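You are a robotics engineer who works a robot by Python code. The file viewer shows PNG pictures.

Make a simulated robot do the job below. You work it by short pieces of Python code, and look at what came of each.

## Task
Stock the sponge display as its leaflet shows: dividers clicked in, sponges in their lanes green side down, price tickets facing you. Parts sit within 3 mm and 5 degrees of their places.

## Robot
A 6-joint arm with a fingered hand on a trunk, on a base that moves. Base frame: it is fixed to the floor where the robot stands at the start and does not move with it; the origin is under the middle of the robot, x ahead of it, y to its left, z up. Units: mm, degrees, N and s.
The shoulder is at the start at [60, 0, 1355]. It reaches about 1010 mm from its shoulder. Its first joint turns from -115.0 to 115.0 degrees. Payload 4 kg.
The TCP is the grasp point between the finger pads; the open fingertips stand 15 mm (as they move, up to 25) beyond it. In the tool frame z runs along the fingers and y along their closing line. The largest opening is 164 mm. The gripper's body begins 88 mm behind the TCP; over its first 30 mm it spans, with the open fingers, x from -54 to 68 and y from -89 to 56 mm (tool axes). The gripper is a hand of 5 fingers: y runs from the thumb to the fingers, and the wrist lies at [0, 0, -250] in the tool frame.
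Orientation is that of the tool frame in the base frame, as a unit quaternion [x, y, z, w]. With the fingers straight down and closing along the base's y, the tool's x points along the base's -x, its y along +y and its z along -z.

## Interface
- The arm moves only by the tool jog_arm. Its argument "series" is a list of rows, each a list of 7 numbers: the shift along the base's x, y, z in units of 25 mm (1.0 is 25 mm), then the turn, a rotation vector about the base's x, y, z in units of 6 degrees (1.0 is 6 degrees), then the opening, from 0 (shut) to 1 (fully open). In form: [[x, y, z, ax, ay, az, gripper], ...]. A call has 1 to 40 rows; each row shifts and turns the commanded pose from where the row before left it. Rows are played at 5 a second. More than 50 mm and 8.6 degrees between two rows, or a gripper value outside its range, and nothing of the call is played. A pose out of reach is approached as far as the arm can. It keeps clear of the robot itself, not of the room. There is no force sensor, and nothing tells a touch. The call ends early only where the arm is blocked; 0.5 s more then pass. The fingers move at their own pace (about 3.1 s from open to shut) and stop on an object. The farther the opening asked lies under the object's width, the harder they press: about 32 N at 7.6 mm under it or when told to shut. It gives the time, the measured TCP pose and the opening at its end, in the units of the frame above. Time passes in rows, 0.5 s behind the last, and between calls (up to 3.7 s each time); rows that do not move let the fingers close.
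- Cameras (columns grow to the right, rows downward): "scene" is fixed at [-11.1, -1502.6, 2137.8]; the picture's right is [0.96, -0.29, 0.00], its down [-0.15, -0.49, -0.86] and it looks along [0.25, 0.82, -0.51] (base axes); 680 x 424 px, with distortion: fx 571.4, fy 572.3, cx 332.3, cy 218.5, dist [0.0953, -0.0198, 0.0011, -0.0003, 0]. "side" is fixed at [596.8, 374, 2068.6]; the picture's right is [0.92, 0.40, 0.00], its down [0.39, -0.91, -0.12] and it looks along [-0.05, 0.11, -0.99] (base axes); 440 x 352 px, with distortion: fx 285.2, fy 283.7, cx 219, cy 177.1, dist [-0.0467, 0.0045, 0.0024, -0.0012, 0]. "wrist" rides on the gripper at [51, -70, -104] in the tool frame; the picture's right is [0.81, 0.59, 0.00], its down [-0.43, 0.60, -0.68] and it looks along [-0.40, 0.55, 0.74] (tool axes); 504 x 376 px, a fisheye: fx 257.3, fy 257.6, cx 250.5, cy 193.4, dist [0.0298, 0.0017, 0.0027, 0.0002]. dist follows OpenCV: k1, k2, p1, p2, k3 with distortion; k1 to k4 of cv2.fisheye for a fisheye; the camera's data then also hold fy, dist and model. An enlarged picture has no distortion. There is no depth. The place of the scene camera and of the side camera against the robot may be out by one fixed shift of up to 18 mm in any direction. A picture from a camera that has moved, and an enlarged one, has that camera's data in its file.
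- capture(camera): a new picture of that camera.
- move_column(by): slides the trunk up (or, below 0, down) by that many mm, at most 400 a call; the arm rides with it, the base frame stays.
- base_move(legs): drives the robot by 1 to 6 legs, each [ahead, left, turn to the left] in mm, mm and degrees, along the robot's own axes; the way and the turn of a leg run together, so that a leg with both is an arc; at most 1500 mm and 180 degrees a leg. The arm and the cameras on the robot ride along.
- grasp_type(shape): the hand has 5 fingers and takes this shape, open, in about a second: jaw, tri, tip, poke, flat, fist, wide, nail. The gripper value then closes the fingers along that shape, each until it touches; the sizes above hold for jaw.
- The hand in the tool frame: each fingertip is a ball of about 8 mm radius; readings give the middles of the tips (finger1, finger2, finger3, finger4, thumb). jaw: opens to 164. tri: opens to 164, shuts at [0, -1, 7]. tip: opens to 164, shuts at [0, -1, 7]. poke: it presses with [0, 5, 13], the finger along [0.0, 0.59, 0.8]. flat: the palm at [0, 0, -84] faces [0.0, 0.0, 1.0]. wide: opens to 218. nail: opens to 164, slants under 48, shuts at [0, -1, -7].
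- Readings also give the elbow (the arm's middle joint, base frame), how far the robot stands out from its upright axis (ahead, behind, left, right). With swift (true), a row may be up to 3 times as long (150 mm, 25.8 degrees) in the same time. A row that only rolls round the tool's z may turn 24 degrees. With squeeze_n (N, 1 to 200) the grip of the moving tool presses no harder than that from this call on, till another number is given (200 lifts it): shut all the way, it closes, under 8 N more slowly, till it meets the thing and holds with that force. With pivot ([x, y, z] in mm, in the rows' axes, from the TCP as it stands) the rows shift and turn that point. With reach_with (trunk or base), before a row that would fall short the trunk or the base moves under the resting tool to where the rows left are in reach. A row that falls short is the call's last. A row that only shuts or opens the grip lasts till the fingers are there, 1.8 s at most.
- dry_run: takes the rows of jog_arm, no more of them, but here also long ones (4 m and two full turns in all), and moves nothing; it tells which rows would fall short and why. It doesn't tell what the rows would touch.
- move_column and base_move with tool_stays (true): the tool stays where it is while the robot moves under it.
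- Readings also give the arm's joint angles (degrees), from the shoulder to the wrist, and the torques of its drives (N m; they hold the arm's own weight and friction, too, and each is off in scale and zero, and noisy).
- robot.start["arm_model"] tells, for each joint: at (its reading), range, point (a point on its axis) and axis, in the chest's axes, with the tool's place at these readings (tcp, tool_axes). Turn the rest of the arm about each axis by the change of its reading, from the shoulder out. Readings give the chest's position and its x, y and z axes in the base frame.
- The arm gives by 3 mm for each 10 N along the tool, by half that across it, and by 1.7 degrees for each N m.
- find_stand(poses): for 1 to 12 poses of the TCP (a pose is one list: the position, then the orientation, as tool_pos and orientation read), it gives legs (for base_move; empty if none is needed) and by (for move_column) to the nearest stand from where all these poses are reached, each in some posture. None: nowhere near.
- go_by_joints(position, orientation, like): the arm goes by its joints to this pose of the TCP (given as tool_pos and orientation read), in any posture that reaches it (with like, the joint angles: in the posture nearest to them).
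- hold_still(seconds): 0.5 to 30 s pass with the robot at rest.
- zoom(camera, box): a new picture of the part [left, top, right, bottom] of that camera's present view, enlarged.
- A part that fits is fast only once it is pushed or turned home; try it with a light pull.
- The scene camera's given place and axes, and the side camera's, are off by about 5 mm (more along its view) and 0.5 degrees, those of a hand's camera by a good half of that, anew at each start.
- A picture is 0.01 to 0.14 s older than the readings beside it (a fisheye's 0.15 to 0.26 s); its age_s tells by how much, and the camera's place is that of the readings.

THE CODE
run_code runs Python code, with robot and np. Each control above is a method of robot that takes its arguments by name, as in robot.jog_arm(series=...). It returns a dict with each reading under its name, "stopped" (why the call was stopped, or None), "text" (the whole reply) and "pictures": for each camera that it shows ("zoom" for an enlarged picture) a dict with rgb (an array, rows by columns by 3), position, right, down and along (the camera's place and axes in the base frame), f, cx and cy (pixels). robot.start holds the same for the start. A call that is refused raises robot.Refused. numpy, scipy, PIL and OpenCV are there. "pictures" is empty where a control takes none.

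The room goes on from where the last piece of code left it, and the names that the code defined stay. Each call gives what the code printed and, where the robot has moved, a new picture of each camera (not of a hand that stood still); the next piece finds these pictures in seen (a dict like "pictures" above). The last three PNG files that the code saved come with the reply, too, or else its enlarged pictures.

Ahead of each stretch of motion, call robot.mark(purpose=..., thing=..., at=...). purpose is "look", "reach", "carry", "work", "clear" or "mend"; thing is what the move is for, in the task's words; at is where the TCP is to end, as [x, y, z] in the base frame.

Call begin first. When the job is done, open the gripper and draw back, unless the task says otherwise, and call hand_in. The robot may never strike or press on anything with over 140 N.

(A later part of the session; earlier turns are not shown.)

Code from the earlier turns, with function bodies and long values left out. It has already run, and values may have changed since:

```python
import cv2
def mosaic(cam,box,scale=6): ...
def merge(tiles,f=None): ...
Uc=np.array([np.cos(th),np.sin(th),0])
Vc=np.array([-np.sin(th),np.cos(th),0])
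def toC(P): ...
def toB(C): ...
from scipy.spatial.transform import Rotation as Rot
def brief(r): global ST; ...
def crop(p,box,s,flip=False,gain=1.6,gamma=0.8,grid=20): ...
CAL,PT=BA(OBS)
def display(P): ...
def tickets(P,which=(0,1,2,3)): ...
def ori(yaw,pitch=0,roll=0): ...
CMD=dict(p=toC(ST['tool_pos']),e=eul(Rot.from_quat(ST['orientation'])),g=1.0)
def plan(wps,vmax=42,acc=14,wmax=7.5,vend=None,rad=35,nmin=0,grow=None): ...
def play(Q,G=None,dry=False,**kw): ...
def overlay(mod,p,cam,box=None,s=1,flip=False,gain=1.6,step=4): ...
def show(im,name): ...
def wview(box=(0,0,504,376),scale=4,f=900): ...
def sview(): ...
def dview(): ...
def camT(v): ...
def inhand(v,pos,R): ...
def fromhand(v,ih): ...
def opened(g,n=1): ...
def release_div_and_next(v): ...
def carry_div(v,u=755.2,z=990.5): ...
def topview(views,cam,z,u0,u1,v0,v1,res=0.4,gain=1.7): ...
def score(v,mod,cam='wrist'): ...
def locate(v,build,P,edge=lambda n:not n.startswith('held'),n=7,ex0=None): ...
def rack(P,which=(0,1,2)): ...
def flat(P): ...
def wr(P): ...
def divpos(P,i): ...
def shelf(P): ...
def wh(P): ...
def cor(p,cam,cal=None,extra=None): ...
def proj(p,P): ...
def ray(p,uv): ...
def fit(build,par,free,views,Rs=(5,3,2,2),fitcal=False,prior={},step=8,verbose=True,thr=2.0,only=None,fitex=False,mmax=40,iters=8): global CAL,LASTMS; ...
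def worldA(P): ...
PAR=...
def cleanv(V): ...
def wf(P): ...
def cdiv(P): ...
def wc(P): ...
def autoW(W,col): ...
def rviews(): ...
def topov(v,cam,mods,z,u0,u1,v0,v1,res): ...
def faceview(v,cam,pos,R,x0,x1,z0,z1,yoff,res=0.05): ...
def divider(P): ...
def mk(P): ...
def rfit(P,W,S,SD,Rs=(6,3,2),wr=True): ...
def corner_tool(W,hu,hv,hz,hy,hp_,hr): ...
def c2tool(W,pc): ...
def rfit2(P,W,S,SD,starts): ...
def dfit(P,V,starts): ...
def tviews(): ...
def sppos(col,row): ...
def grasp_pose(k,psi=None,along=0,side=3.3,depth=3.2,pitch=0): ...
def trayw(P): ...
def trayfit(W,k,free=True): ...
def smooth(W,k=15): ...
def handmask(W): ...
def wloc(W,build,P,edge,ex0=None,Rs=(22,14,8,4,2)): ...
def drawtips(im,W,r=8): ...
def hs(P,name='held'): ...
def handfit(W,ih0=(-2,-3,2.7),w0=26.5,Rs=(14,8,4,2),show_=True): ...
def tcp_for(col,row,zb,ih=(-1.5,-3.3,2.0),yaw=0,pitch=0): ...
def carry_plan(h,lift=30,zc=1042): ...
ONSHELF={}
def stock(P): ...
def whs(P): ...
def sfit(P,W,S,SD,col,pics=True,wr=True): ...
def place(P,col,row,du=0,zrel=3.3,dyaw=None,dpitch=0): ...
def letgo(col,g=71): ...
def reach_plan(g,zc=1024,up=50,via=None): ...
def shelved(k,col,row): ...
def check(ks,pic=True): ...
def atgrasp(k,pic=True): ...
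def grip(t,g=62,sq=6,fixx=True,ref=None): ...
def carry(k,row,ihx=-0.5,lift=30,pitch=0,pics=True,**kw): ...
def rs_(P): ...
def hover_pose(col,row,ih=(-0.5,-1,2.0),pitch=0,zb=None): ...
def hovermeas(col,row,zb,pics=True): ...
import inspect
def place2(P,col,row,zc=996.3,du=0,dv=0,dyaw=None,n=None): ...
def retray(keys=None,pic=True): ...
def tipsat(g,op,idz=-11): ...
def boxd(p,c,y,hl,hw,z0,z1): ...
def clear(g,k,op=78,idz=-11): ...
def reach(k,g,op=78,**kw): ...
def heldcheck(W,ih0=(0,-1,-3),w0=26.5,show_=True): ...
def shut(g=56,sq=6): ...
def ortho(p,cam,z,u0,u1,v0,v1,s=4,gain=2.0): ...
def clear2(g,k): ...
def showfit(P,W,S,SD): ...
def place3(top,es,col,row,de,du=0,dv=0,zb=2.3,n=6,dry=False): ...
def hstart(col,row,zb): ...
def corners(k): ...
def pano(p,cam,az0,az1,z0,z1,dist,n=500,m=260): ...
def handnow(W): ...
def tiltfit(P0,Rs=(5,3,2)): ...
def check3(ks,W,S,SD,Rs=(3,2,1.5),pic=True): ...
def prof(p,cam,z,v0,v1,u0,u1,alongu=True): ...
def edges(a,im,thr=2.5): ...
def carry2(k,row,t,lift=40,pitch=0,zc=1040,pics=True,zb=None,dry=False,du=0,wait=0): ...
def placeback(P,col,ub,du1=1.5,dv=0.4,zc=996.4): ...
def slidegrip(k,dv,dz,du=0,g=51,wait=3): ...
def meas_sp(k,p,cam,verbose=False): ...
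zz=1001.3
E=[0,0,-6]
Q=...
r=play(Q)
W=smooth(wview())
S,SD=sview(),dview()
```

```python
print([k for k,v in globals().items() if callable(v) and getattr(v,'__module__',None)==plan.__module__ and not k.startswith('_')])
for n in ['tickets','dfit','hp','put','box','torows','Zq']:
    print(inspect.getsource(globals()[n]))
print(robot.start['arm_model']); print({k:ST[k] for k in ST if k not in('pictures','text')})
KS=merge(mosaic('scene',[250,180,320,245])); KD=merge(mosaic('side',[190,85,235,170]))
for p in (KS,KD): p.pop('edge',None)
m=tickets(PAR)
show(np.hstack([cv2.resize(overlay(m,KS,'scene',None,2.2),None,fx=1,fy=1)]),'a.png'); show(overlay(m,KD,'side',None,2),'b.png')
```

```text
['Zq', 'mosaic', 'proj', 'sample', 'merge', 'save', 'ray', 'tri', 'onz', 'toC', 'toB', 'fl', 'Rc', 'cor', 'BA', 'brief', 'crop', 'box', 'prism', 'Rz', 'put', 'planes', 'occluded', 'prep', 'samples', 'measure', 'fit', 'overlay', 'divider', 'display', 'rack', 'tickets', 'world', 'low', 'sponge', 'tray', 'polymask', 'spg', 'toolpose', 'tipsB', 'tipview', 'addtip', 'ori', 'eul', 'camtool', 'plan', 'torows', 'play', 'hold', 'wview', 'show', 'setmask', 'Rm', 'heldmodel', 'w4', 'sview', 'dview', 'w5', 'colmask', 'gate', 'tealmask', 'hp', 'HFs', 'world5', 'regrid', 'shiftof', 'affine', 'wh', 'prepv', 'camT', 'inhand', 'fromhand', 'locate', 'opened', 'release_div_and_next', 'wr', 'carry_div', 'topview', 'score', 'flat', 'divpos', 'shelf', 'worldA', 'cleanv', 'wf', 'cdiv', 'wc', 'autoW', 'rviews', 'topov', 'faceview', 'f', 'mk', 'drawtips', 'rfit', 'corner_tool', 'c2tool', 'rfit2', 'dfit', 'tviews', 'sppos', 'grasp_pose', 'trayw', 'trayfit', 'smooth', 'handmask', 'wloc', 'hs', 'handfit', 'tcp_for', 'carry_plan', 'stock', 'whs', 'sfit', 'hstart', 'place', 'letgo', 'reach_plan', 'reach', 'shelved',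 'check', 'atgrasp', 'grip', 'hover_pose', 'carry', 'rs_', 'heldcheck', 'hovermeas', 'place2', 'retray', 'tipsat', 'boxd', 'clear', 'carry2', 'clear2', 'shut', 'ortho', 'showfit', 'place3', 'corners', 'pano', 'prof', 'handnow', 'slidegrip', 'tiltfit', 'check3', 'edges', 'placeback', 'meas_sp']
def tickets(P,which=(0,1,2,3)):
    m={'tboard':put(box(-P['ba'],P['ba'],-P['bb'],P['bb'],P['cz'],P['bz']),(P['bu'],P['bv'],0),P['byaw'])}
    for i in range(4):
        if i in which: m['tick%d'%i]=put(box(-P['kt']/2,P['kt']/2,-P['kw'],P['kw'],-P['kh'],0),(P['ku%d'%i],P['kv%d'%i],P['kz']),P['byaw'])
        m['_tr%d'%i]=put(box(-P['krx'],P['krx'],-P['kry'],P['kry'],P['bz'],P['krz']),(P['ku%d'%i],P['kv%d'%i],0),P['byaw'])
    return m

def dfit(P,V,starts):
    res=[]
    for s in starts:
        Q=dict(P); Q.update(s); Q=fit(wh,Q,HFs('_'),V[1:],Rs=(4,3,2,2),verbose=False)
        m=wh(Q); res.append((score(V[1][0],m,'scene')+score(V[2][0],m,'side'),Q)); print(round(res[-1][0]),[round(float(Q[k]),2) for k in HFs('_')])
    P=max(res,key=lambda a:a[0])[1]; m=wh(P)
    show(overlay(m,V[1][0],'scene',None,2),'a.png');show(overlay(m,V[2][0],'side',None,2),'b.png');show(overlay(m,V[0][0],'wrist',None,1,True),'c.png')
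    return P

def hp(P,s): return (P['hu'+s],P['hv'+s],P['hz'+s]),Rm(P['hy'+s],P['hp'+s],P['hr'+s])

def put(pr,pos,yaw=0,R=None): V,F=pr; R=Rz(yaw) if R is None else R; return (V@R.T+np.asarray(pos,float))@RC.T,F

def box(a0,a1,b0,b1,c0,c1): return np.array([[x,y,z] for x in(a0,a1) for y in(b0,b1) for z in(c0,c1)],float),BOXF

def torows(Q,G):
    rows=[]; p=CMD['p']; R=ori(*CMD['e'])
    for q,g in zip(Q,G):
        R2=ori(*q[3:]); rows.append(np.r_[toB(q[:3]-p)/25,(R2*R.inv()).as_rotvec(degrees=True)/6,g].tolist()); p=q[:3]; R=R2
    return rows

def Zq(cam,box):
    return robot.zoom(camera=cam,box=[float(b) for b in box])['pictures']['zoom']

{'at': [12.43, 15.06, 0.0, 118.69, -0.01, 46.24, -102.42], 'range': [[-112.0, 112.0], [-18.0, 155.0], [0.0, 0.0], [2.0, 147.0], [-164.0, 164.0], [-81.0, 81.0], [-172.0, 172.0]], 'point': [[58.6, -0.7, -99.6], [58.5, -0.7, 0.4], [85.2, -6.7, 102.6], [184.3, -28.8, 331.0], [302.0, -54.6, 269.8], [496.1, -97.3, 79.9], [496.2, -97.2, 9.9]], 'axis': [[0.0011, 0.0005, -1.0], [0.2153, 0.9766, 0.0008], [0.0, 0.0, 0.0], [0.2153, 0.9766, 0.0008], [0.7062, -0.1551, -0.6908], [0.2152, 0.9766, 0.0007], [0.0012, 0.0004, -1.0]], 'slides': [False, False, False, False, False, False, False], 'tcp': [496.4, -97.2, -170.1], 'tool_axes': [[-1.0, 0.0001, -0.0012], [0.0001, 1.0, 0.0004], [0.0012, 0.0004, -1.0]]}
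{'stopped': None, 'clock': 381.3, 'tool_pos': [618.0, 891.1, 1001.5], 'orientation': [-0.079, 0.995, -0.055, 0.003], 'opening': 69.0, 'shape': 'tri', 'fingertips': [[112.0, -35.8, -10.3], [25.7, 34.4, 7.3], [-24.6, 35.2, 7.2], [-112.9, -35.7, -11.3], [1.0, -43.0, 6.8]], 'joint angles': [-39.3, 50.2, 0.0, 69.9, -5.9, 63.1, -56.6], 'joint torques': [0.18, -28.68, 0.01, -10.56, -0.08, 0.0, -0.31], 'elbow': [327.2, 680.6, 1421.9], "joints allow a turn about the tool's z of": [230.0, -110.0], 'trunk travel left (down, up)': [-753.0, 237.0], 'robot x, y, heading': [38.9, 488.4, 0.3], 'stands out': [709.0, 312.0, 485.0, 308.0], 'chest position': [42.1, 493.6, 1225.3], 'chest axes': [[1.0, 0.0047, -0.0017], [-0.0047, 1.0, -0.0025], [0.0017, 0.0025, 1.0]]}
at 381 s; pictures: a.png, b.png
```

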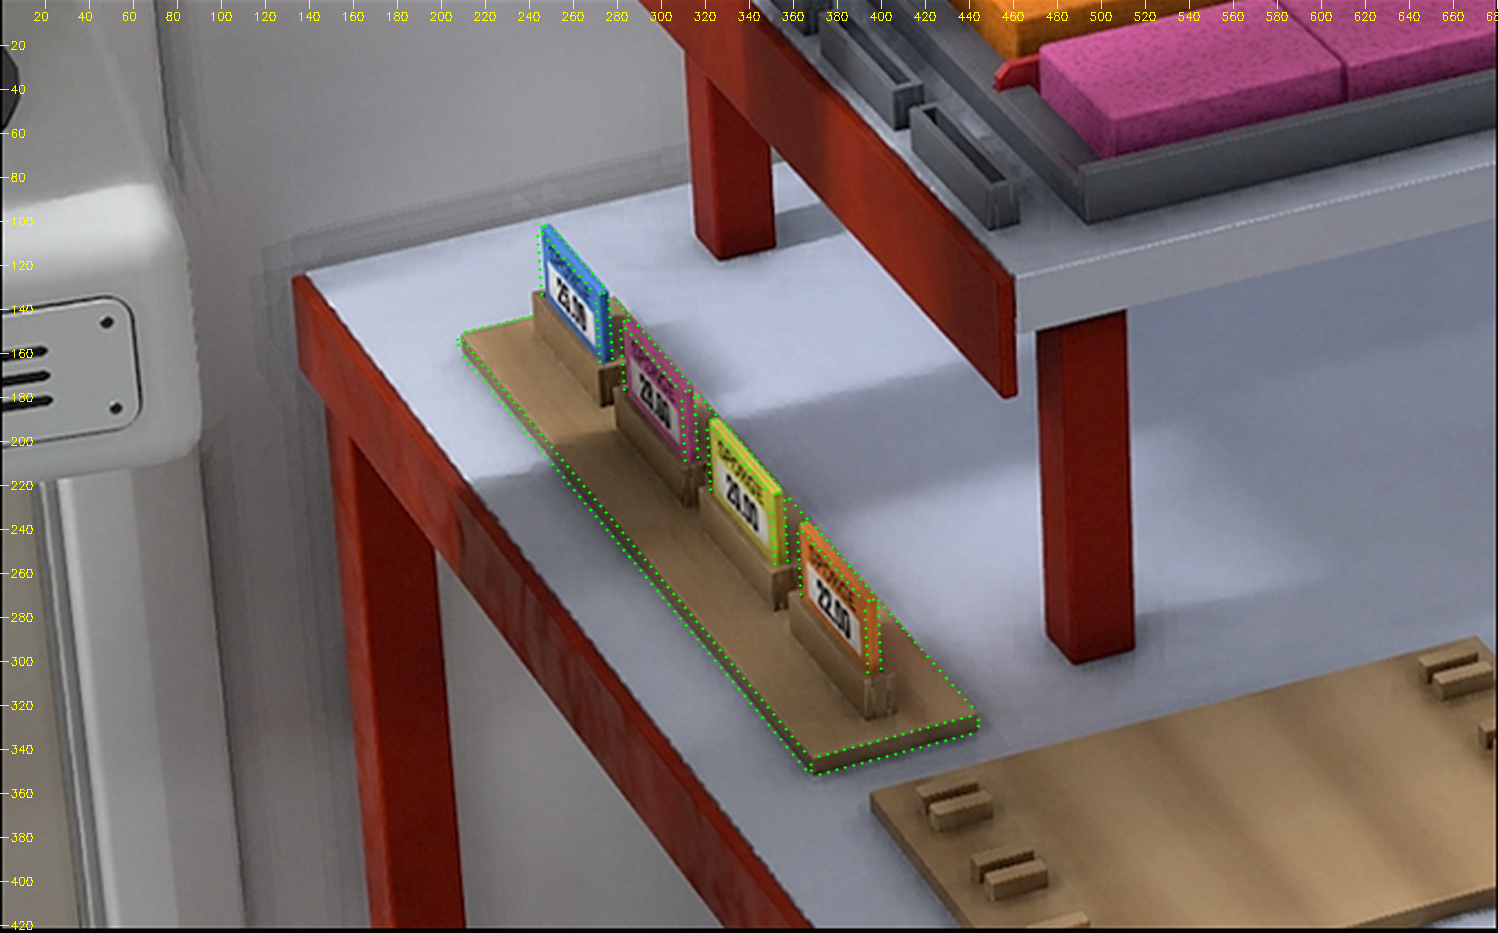

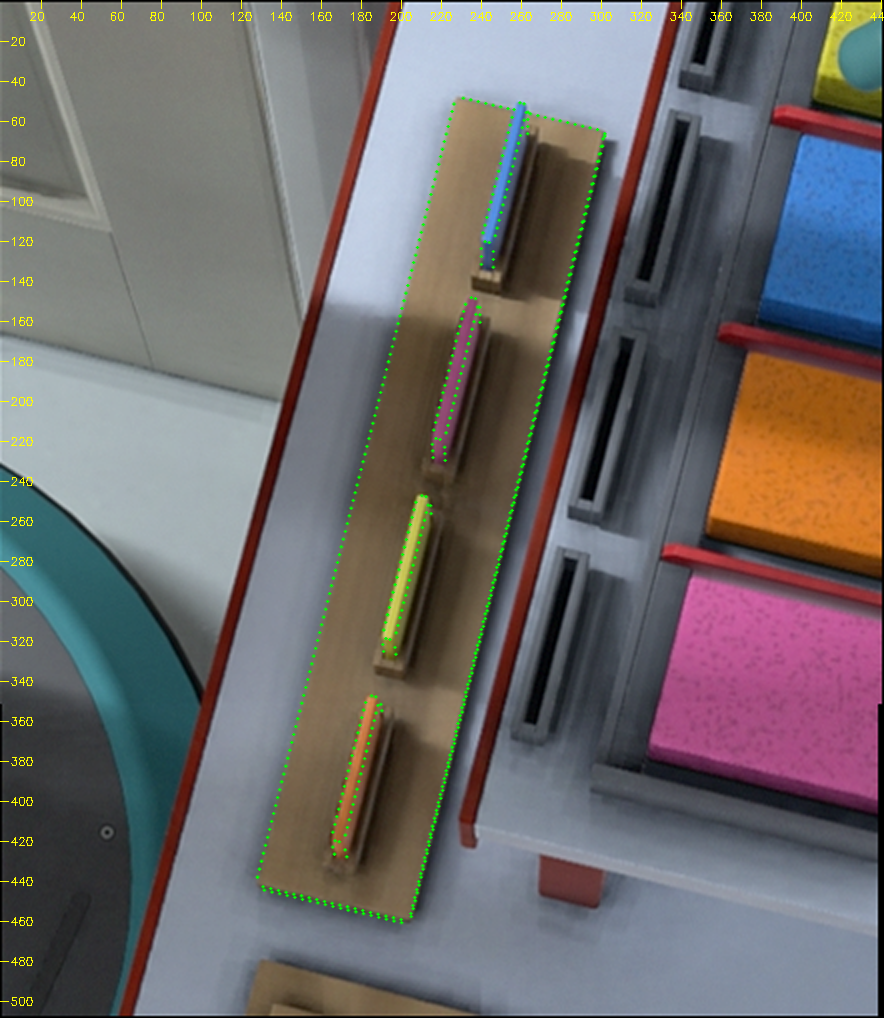

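```python
from scipy.optimize import least_squares
AM=robot.start['arm_model']
def FK(j,dz=0,pts=False):
    R=np.eye(3); t=np.zeros(3); out=[]
    for i in range(7):
        ax=np.array(AM['axis'][i],float); p=np.array(AM['point'][i],float); out.append(R@p+t)
        if not ax.any(): continue
        Ri=Rot.from_rotvec(ax/np.linalg.norm(ax)*np.radians(j[i]-AM['at'][i])).as_matrix(); t=t+R@(p-Ri@p); R=R@Ri
    C=np.array(ST['chest axes']).T; c=np.array(ST['chest position'])+[0,0,dz]
    res=C@(R@np.array(AM['tcp'])+t)+c, C@R@np.array(AM['tool_axes']).T
    return (res+(np.array(out)@C.T+c,)) if pts else res
print(FK(ST['joint angles'])[0],ST['tool_pos'])
def IK(q,j0,dz=0):
    pt=toB(np.array(q[:3],float)); Rt=ori(*q[3:]).as_matrix(); idx=[0,1,3,4,5,6]
    def res(x):
        j=np.zeros(7); j[idx]=x; p,R=FK(j,dz); return np.r_[p-pt,200*Rot.from_matrix(Rt.T@R).as_rotvec()]
    s=least_squares(res,np.array(j0,float)[idx]); j=np.zeros(7); j[idx]=s.x; return j,np.abs(s.fun).max()
for dz in (0,-100,-180):
    for nm,q in [('orange',(521,514,850,-90,0,8)),('yellow',(521,592,850,-90,0,8)),('yellow p',(521,592,850,-90,-8,8)),('pink',(521,671,850,-90,0,8)),('blue',(521,749,850,-90,0,8)),('up',(510,592,1030,-90,0,8)),('hold y',(586,781,1000,-90,0,5)),('hold p',(586,545,1000,-90,0,5))]:
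        j,e=IK(q,[-15,25,0,125,0,20,10],dz); print(dz,nm,np.round(j,0),round(e,1),'elbow',np.round(toC(FK(j,dz,True)[2][3])))
```

```text
[ 617.5  890.2 1002.8] [618.0, 891.1, 1001.5]
0 orange [ -17.   34.    0.  140. -153.    2.  161.] 0.0 elbow [ 407.  503. 1496.]
0 yellow [-31.  35.   0. 137. -75.   3.  96.] 0.0 elbow [ 397.  557. 1492.]
0 yellow p [-36.  36.   0. 134. -61.  12.  87.] 0.0 elbow [ 392.  579. 1487.]
0 pink [-42.  37.   0. 131. -38.   7.  70.] 0.0 elbow [ 382.  603. 1484.]
0 blue [-51.  40.   0. 123. -25.  13.  66.] 0.0 elbow [ 368.  642. 1471.]
0 up [-31.   1.   0. 142.  -6.  30.  27.] 0.0 elbow [ 222.  488. 1577.]
0 hold y [-48.  27.   0. 111.  -5.  38.  43.] 0.0 elbow [ 330.  593. 1522.]
0 hold p [-20.  15.   0. 130.  -2.  30.  12.] 0.0 elbow [ 304.  495. 1557.]
-100 orange [-17.  14.   0. 144.  -4.  14.  12.] 0.0 elbow [ 301.  488. 1458.]
-100 yellow [-31.  16.   0. 141. -10.  16.  31.] 0.0 elbow [ 305.  520. 1454.]
-100 yellow p [-36.  18.   0. 138. -29.  23.  53.] 0.0 elbow [ 309.  537. 1449.]
-100 pink [-42.  20.   0. 134. -13.  20.  45.] 0.0 elbow [ 309.  556. 1444.]
-100 blue [-51.  24.   0. 126. -13.  24.  54.] 0.0 elbow [ 314.  593. 1430.]
-100 up [-31. -12.   0. 137.  -4.  47.  25.] 0.0 elbow [ 149.  458. 1479.]
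-100 hold y [-48.  17.   0. 108.  -4.  51.  41.] 0.0 elbow [ 290.  560. 1451.]
-100 hold p [-20.   3.   0. 127.  -1.  46.  12.] 0.0 elbow [ 234.  481. 1476.]
-180 orange [-17.  -0.   0. 144.  -2.  29.  10.] 0.0 elbow [ 216.  476. 1398.]
-180 yellow [-31.   3.   0. 140.  -6.  30.  26.] 0.0 elbow [ 230.  491. 1396.]
-180 yellow p [-36.   5.   0. 138. -19.  35.  42.] 0.0 elbow [ 241.  502. 1394.]
-180 pink [-42.   7.   0. 134.  -8.  32.  40.] 0.0 elbow [ 250.  517. 1390.]
-180 blue [-51.  14.   0. 126.  -9.  35.  50.] 0.0 elbow [ 269.  552. 1379.]
-180 up [-31. -18.   0. 130.  -3.  61.  24.] 0.0 elbow [ 115.  445. 1394.]
-180 hold y [-48.  12.   0. 103.  -4.  61.  40.] 0.0 elbow [ 266.  540. 1383.]
-180 hold p [-20.  -4.   0. 121.  -1.  58.  11.] 0.0 elbow [ 194.  474. 1400.]
at 381 s; pictures: none, as the robot has not moved
```

```python
KS=merge(mosaic('scene',[250,130,390,245])); KD=merge(mosaic('side',[190,68,322,180]))
print(KS['rgb'].shape,KD['rgb'].shape)
show(crop(KS,(0,0,KS['rgb'].shape[1],KS['rgb'].shape[0]),1.2 if False else 1,grid=0),'a.png')
show(crop(KD,(0,0,KD['rgb'].shape[1],KD['rgb'].shape[0]),1,grid=0),'b.png')
LF=merge(mosaic('scene',[375,130,480,235])); show(crop(LF,(0,0,LF['rgb'].shape[1],LF['rgb'].shape[0]),1,grid=0,gain=1.2),'c.png')
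print(Uc,Vc)
```

```text
(689, 841, 3) (673, 794, 3)
[1.  0.2 0. ] [-0.2  1.   0. ]
at 381 s; pictures: a.png, b.png, c.png
```

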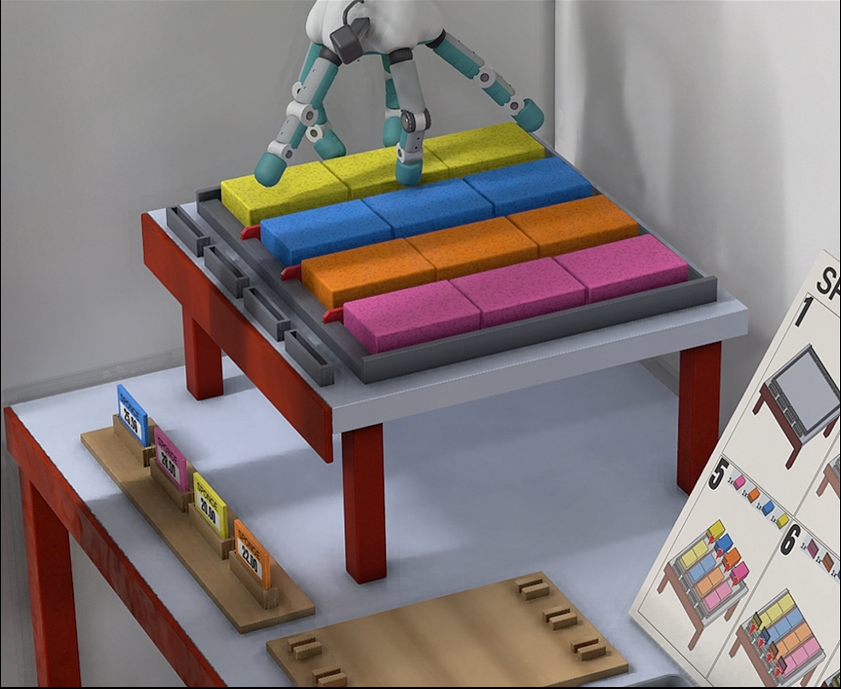

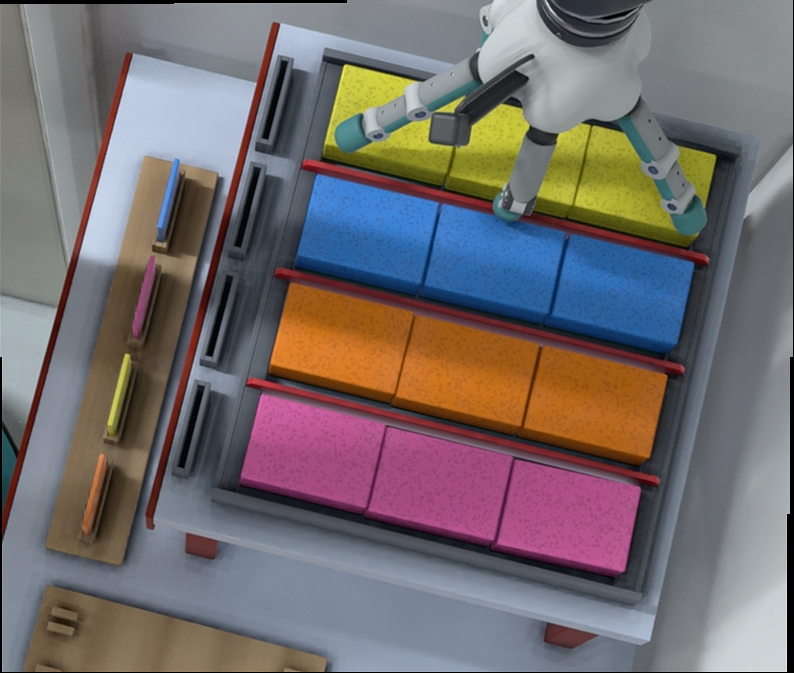

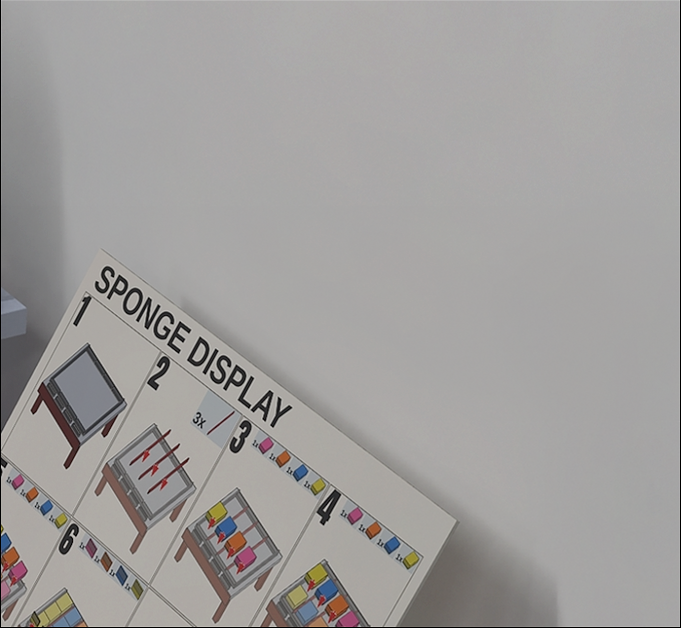

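```python
L6=merge(mosaic('scene',[350,200,430,275])); im=crop(L6,(0,0,L6['rgb'].shape[1],L6['rgb'].shape[0]),2,grid=0,gain=1.25); show(im,'a.png')
free=['ku%d'%i for i in range(4)]+['kv%d'%i for i in range(4)]+['kz','kw','kt','byaw']
def tk(P): 
    m=tickets(P); m.update({'_'+k:v for k,v in display(P).items() if k in('deck','red')}); return m
PT=fit(tk,PAR,free,[(KS,'scene'),(KD,'side')],Rs=(4,3,2,2),step=4)
show(overlay(tk(PT),KS,'scene',(60,360,340,650),4),'b.png')
show(overlay(tk(PT),KD,'side',(30,140,240,580),3),'c.png')
```

```text
cost 70.3 n [326, 356] med px [0.43, 0.25]
ku0=519.81(0.15), ku1=520.44(0.18), ku2=520.61(0.15), ku3=521.24(0.15), kv0=747.00(0.67), kv1=669.49(0.75), kv2=589.86(0.63), kv3=513.40(0.55), kz=854.18(0.27), kw=27.90(0.31), kt=3.62(0.16), byaw=0.37(0.06)
at 381 s; pictures: a.png, b.png, c.png
```

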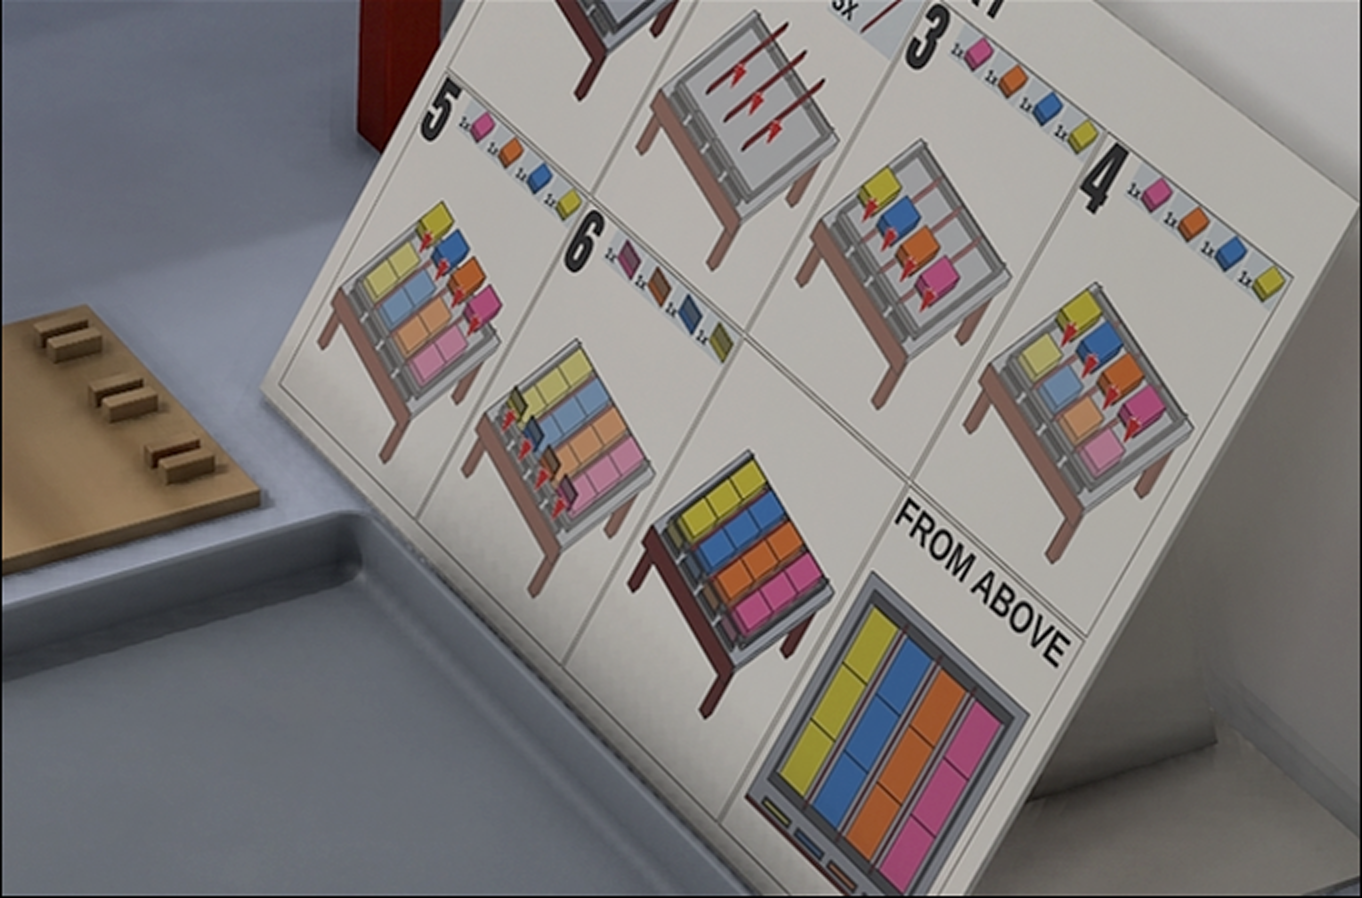

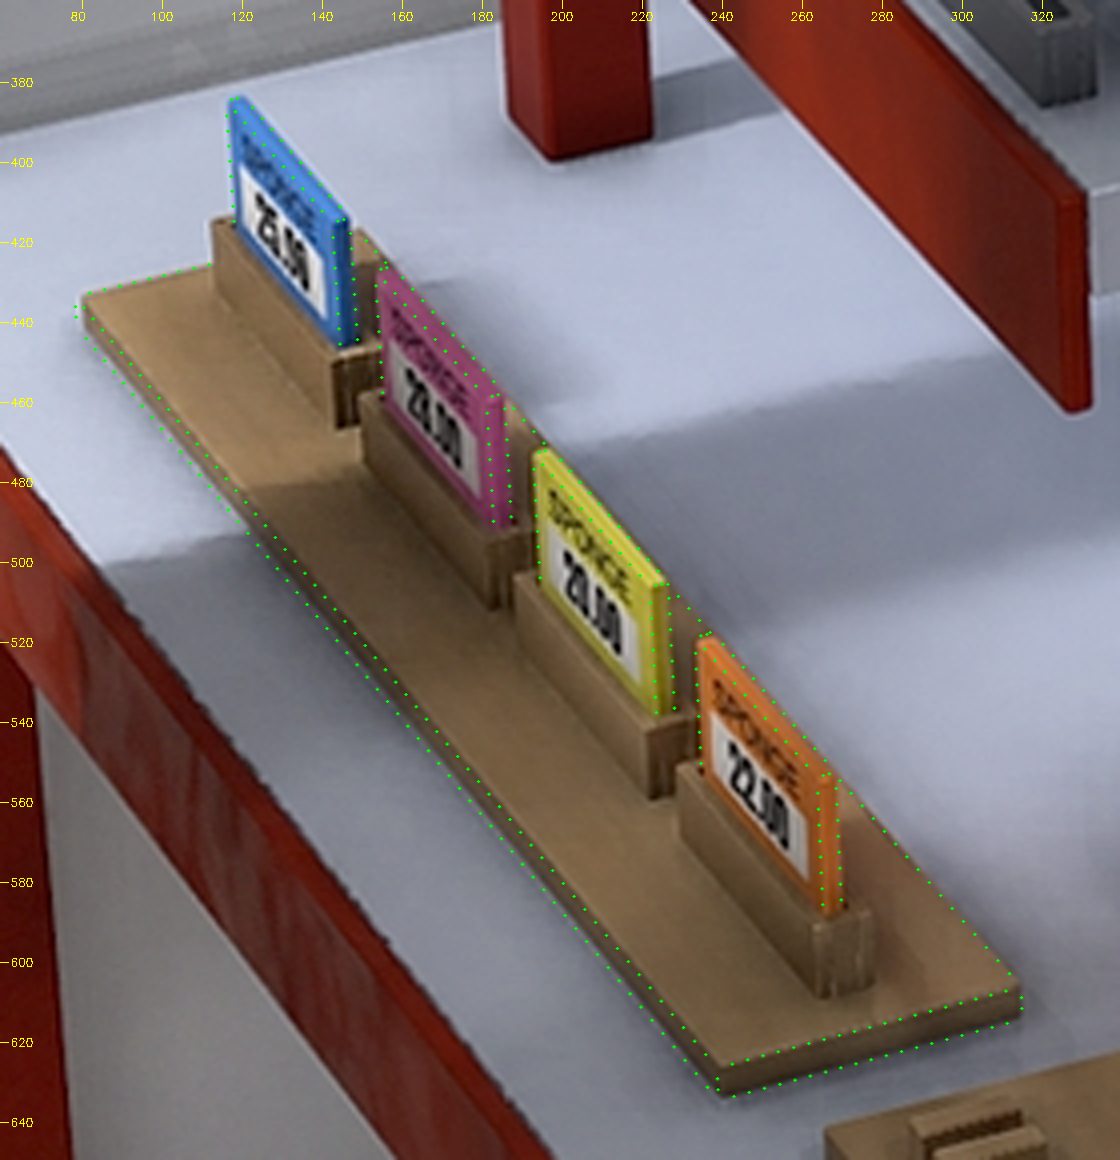

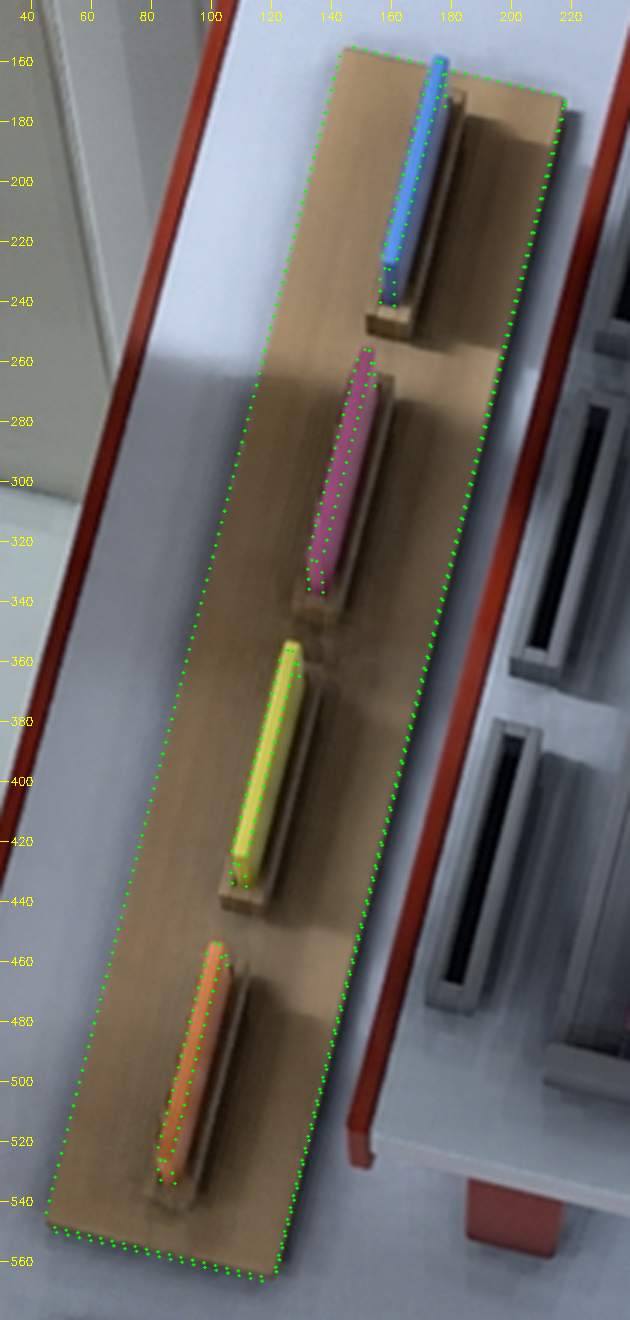

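```python
S1=merge(mosaic('scene',[190,90,330,240],4)); D1=merge(mosaic('side',[130,0,290,150],4))
def line(im,p,cam,A,B,col):
    P=toB(np.linspace(A,B,30)); uv=proj(cor(p,cam,CAL),P)[0]
    for x,y in uv: cv2.circle(im,(int(x),int(y)),1,col,-1)
out=[]
for p,cam in((S1,'scene'),(D1,'side')):
    im=crop(p,(0,0,p['rgb'].shape[1],p['rgb'].shape[0]),1,grid=0)
    for u in (400,450,500): line(im,p,cam,[u,897,0],[u,897,1200],(0,255,0))
    line(im,p,cam,[300,897,0],[960,897,0],(255,0,0))
    out.append(im)
show(cv2.resize(out[0],None,fx=1.5,fy=1.5),'a.png'); show(cv2.resize(out[1],None,fx=1.5,fy=1.5),'b.png')
```

```text
at 381 s; pictures: a.png, b.png
```

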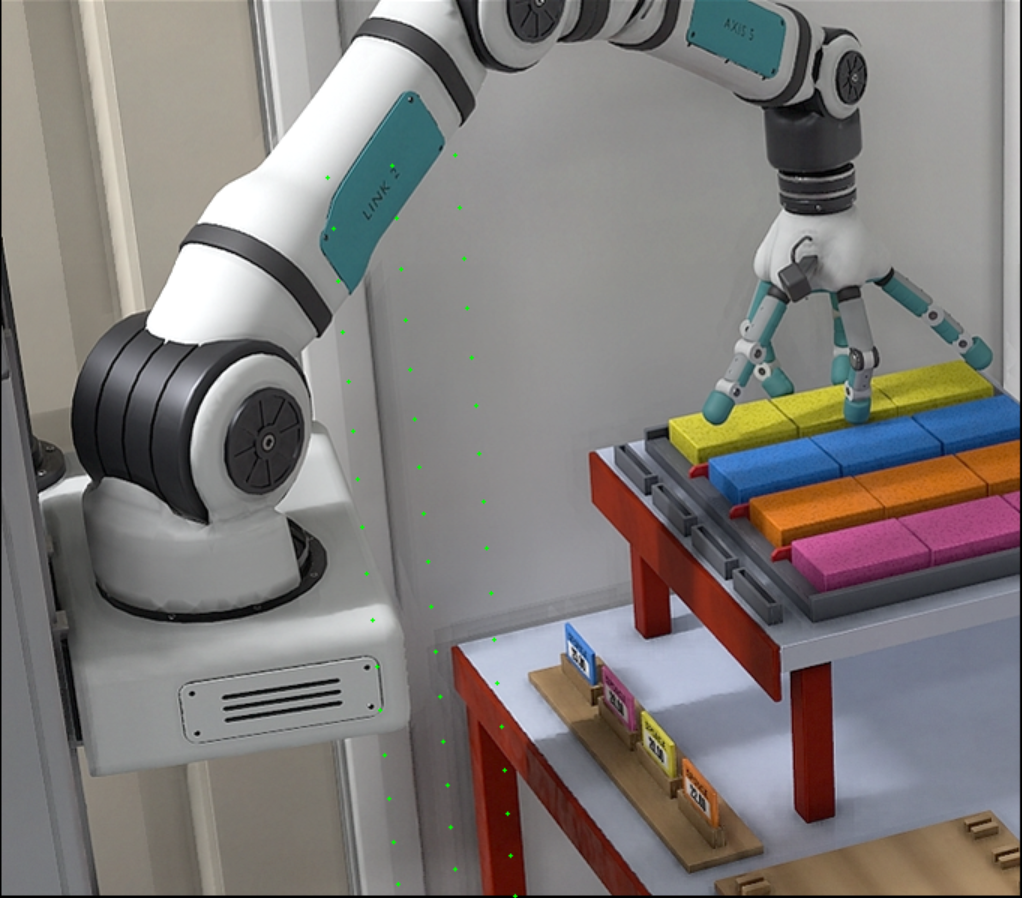

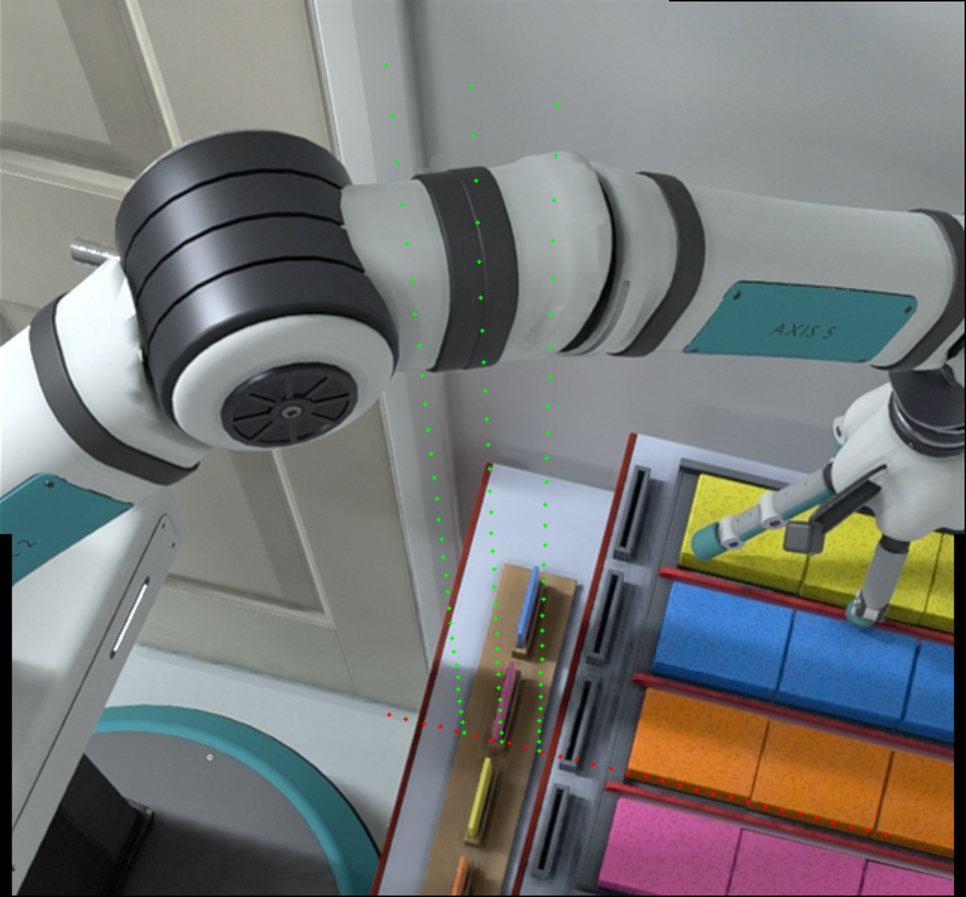

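```python
Q=plan([(754,784.5,1018,0,0,-6),(740,770,1050,-8,0,-4),(540,748,1045,-82,0,7),(514,748,1010,-90,0,9)],rad=[8,25,35])
play(Q,18/164,dry=True)
j=np.array(ST['joint angles'])
for q in Q:
    j,e=IK(q,j); T=tipsat(q,40); print(np.round(q,0),np.round(j,0),round(e,2),'vmax',T[:,1].max().round(),'zmin',T[:,2].min().round())
for q in [(520,748,849,-90,0,9),(520,748,900,-90,0,9),(520,730,1040,-90,0,7),(585.7,702,1025,-90,0,5),(585.7,702,1000,-90,0,5),(514,670,1020,-90,0,9),(520,670,849,-90,0,9),(520,600,1040,-90,0,7),(585.7,545,1025,-90,0,5),(514,514,1020,-90,0,9),(520,514,849,-90,0,9),(520,560,1040,-90,0,7),(520,591,849,-90,-8,9),(585.7,775,1000,-90,-8,5)]:
    j,e=IK(q,j,-105); print(q,np.round(j,0),round(e,2))
```

```text
16 every row is in reach
fingertips at the last pose, as now bent (base frame): [[333.0, 924.0, 1015.0], [418.0, 850.0, 1009.0], [426.0, 800.0, 1009.0], [368.0, 702.0, 1016.0], [345.0, 812.0, 997.0]]
[ 754.  783. 1011.   -0.    0.   -6.] [-40.  50.   0.  69.  -6.  64. -57.] 0.0 vmax 805.0 zmin 1003.0
[ 749.  779. 1030.   -3.    0.   -5.] [-39.  47.   0.  71.  -5.  65. -55.] 0.0 vmax 802.0 zmin 1022.0
[ 736.  771. 1046.   -9.    0.   -4.] [-39.  43.   0.  75.  -3.  64. -50.] 0.0 vmax 796.0 zmin 1038.0
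[ 718.  768. 1049.  -16.    0.   -3.] [-39.  40.   0.  81.  -2.  61. -43.] 0.0 vmax 794.0 zmin 1042.0
[ 699.  765. 1049.  -23.    0.   -2.] [-39.  37.   0.  86.  -1.  59. -36.] 0.0 vmax 793.0 zmin 1042.0
[ 680.  763. 1048.  -30.    0.   -1.] [-39.  34.   0.  91.  -0.  56. -29.] 0.0 vmax 791.0 zmin 1042.0
[ 661.  761. 1048.  -37.    0.    0.] [-40.  31.   0.  96.   0.  53. -22.] 0.0 vmax 800.0 zmin 1041.0
[ 642.  759. 1048.  -44.    0.    1.] [-41.  28.   0. 101.   1.  50. -14.] 0.0 vmax 811.0 zmin 1040.0
[ 623.  757. 1047.  -51.    0.    2.] [-42.  25.   0. 105.   0.  47.  -6.] 0.0 vmax 822.0 zmin 1039.0
[ 604.  755. 1047.  -58.    0.    3.] [-43.  22.   0. 110.  -0.  45.   2.] 0.0 vmax 831.0 zmin 1038.0
[ 585.  753. 1046.  -65.    0.    5.] [-44.  20.   0. 114.  -1.  42.  11.] 0.0 vmax 839.0 zmin 1037.0
[ 566.  751. 1045.  -72.    0.    6.] [-46.  17.   0. 118.  -3.  40.  21.] 0.0 vmax 846.0 zmin 1036.0
[ 547.  749. 1041.  -79.    0.    7.] [-48.  15.   0. 121.  -5.  38.  32.] 0.0 vmax 852.0 zmin 1032.0
[ 530.  748. 1031.  -85.    0.    8.] [-50.  14.   0. 125.  -8.  35.  42.] 0.0 vmax 856.0 zmin 1021.0
[ 519.  748. 1016.  -89.    0.    9.] [-51.  15.   0. 127. -11.  32.  50.] 0.0 vmax 859.0 zmin 1006.0
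[ 514.  748. 1010.  -90.    0.    9.] [-52.  15.   0. 128. -12.  31.  53.] 0.0 vmax 860.0 zmin 999.0
(520, 748, 849, -90, 0, 9) [-52.  23.   0. 127. -15.  24.  56.] 0.0
(520, 748, 900, -90, 0, 9) [-52.  16.   0. 127. -12.  31.  53.] 0.0
(520, 730, 1040, -90, 0, 7) [-49.   1.   0. 122.  -6.  52.  43.] 0.0
(585.7, 702, 1025, -90, 0, 5) [-40.   8.   0. 115.  -3.  52.  33.] 0.0
(585.7, 702, 1000, -90, 0, 5) [-40.  10.   0. 116.  -3.  49.  33.] 0.0
(514, 670, 1020, -90, 0, 9) [-43.  -5.   0. 131.  -7.  46.  38.] 0.0
(520, 670, 849, -90, 0, 9) [-42.  19.   0. 135. -15.  19.  47.] 0.0
(520, 600, 1040, -90, 0, 7) [-32. -10.   0. 133.  -3.  51.  25.] 0.0
(585.7, 545, 1025, -90, 0, 5) [-20.  -0.   0. 125.  -1.  50.  12.] 0.0
(514, 514, 1020, -90, 0, 9) [-17. -15.   0. 140.  -2.  45.   9.] 0.0
(520, 514, 849, -90, 0, 9) [-17.  13.   0. 145.  -5.  13.  13.] 0.0
(520, 560, 1040, -90, 0, 7) [-25. -13.   0. 135.  -2.  51.  17.] 0.0
(520, 591, 849, -90, -8, 9) [-36.  17.   0. 139. -30.  22.  55.] 0.0
(585.7, 775, 1000, -90, -8, 5) [-50.  20.   0. 104. -11.  58.  47.] 0.0
at 381 s; pictures: scene, wrist, side
```

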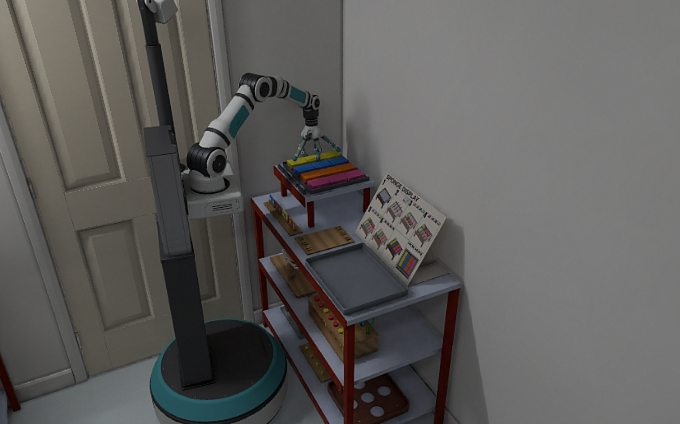

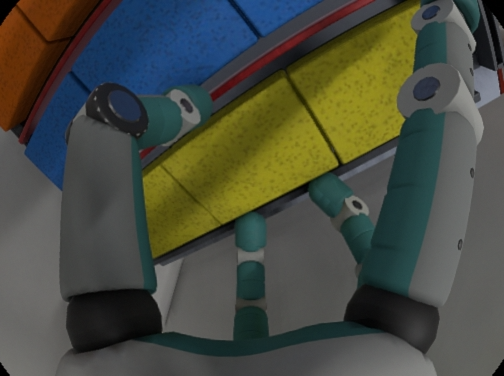

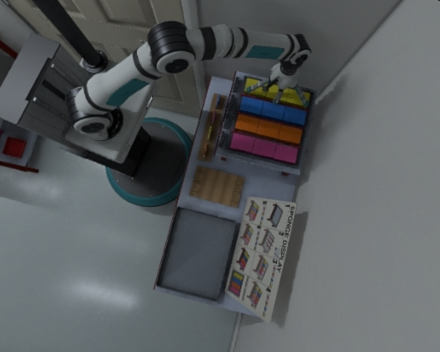

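```python
robot.mark(purpose='reach',thing='blue price ticket',at=toB([520,748,849]).tolist())
n=len(Q); G=np.interp(np.arange(n),[0,2,11,n],[71,71,18,18])/164
r=play(Q,G)
r=robot.move_column(by=-105); brief(r); print(r['text'])
CMD['p']=CMD['p']+[0,0,-105]
print('meas-cmd',toC(r['tool_pos'])-CMD['p'])
```

```text
t 385.7 stop None C [ 513.6  746.3 1010.8] rot(cart zyx) [-90.34, 0.2, 8.88] open 19.2
 tips [[113.2, -36.7, -11.3], [10.7, 13.2, 6.5], [-9.7, 13.8, 6.5], [-110.2, -35.4, -8.5], [-0.2, -17.1, 6.1]]
 j [-51.7, 14.8, 0.0, 127.7, -11.1, 31.3, 52.1] tq [0.16, -15.71, 0.09, -8.51, 0.03, -0.18, -0.36] chest [40.9, 492.0, 1223.6]
 rows 16 cmd [ 514.  748. 1010.] [-90.0, 0.0, 9.0] meas-cmd [-0.4 -1.7  0.8]
t 387.5 stop None C [514.  745.3 906.9] rot(cart zyx) [-90.34, 0.2, 8.88] open 19.2
 tips [[113.2, -36.7, -11.3], [10.7, 13.2, 6.5], [-9.7, 13.8, 6.5], [-112.0, -36.4, -10.3], [-0.2, -17.1, 6.1]]
 j [-51.7, 14.8, 0.0, 127.6, -11.1, 31.3, 52.0] tq [0.22, -15.7, 0.14, -8.54, -0.08, -0.29, -0.28] chest [39.3, 492.7, 1119.7]
clock: 387.5
tool_pos: [386.8, 818.6, 906.9]
orientation: [0.648, 0.758, 0.06, 0.049]
opening: 19.2
shape: tri
fingertips: [[113.2, -36.7, -11.3], [10.7, 13.2, 6.5], [-9.7, 13.8, 6.5], [-112.0, -36.4, -10.3], [-0.2, -17.1, 6.1]]
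joint angles: [-51.7, 14.8, 0.0, 127.6, -11.1, 31.3, 52.0]
joint torques: [0.22, -15.7, 0.14, -8.54, -0.08, -0.29, -0.28]
elbow: [178.6, 594.1, 1450.5]
trunk travel left (down, up): [-648.0, 342.0]
robot x, y, heading: [38.9, 488.4, 0.3]
stands out: [402.0, 312.0, 446.0, 308.0]
chest position: [39.3, 492.7, 1119.7]
chest axes: [[1.0, 0.0047, -0.0005], [-0.0047, 1.0, -0.002], [0.0005, 0.002, 1.0]]
meas-cmd [ 0.  -2.7  1.9]
at 388 s; pictures: scene, wrist, side
```

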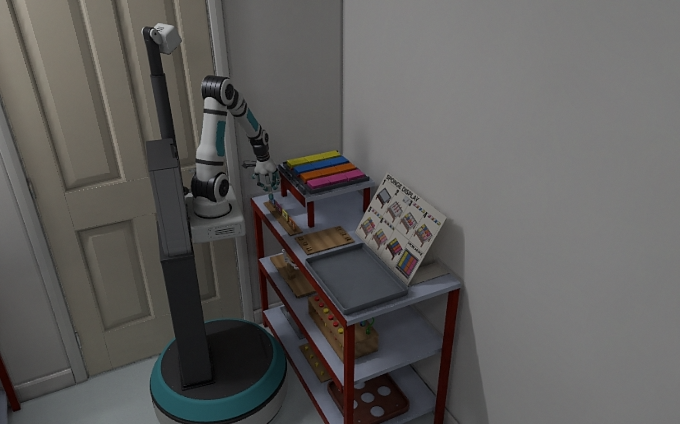

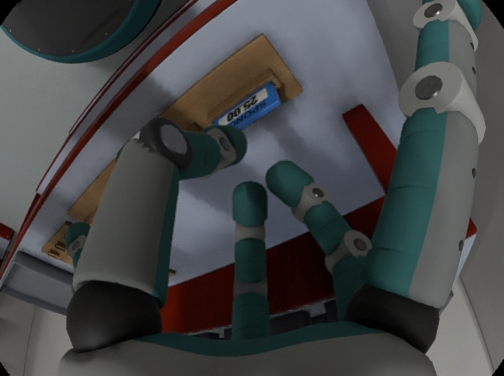

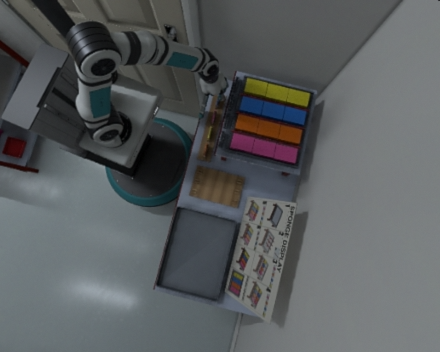

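```python
ST.update(r) if False else None
print(ST['clock'],ST['tool_pos'])
W=wview(); KS2=merge(mosaic('scene',[240,150,330,245]))
W['mask']=handmask(W)
def tk(P,which=(0,1,2,3)): 
    m=tickets(P,which); m.update({k:v for k,v in display(P).items() if k in('deck','red')}); return m
h,w=W['rgb'].shape[:2]; print(h,w)
show(overlay(tk(PT),W,'wrist',(0,0,w,h),1,flip=True,step=10),'a.png')
show(overlay(tk(PT),W,'wrist',(650,800,1150,1250),2,flip=True,step=10),'b.png')
show(overlay(tk(PT),KS2,'scene',None,2),'c.png')
```

```text
387.5 [386.8, 818.6, 906.9]
1316 1763
at 388 s; pictures: a.png, b.png, c.png
```

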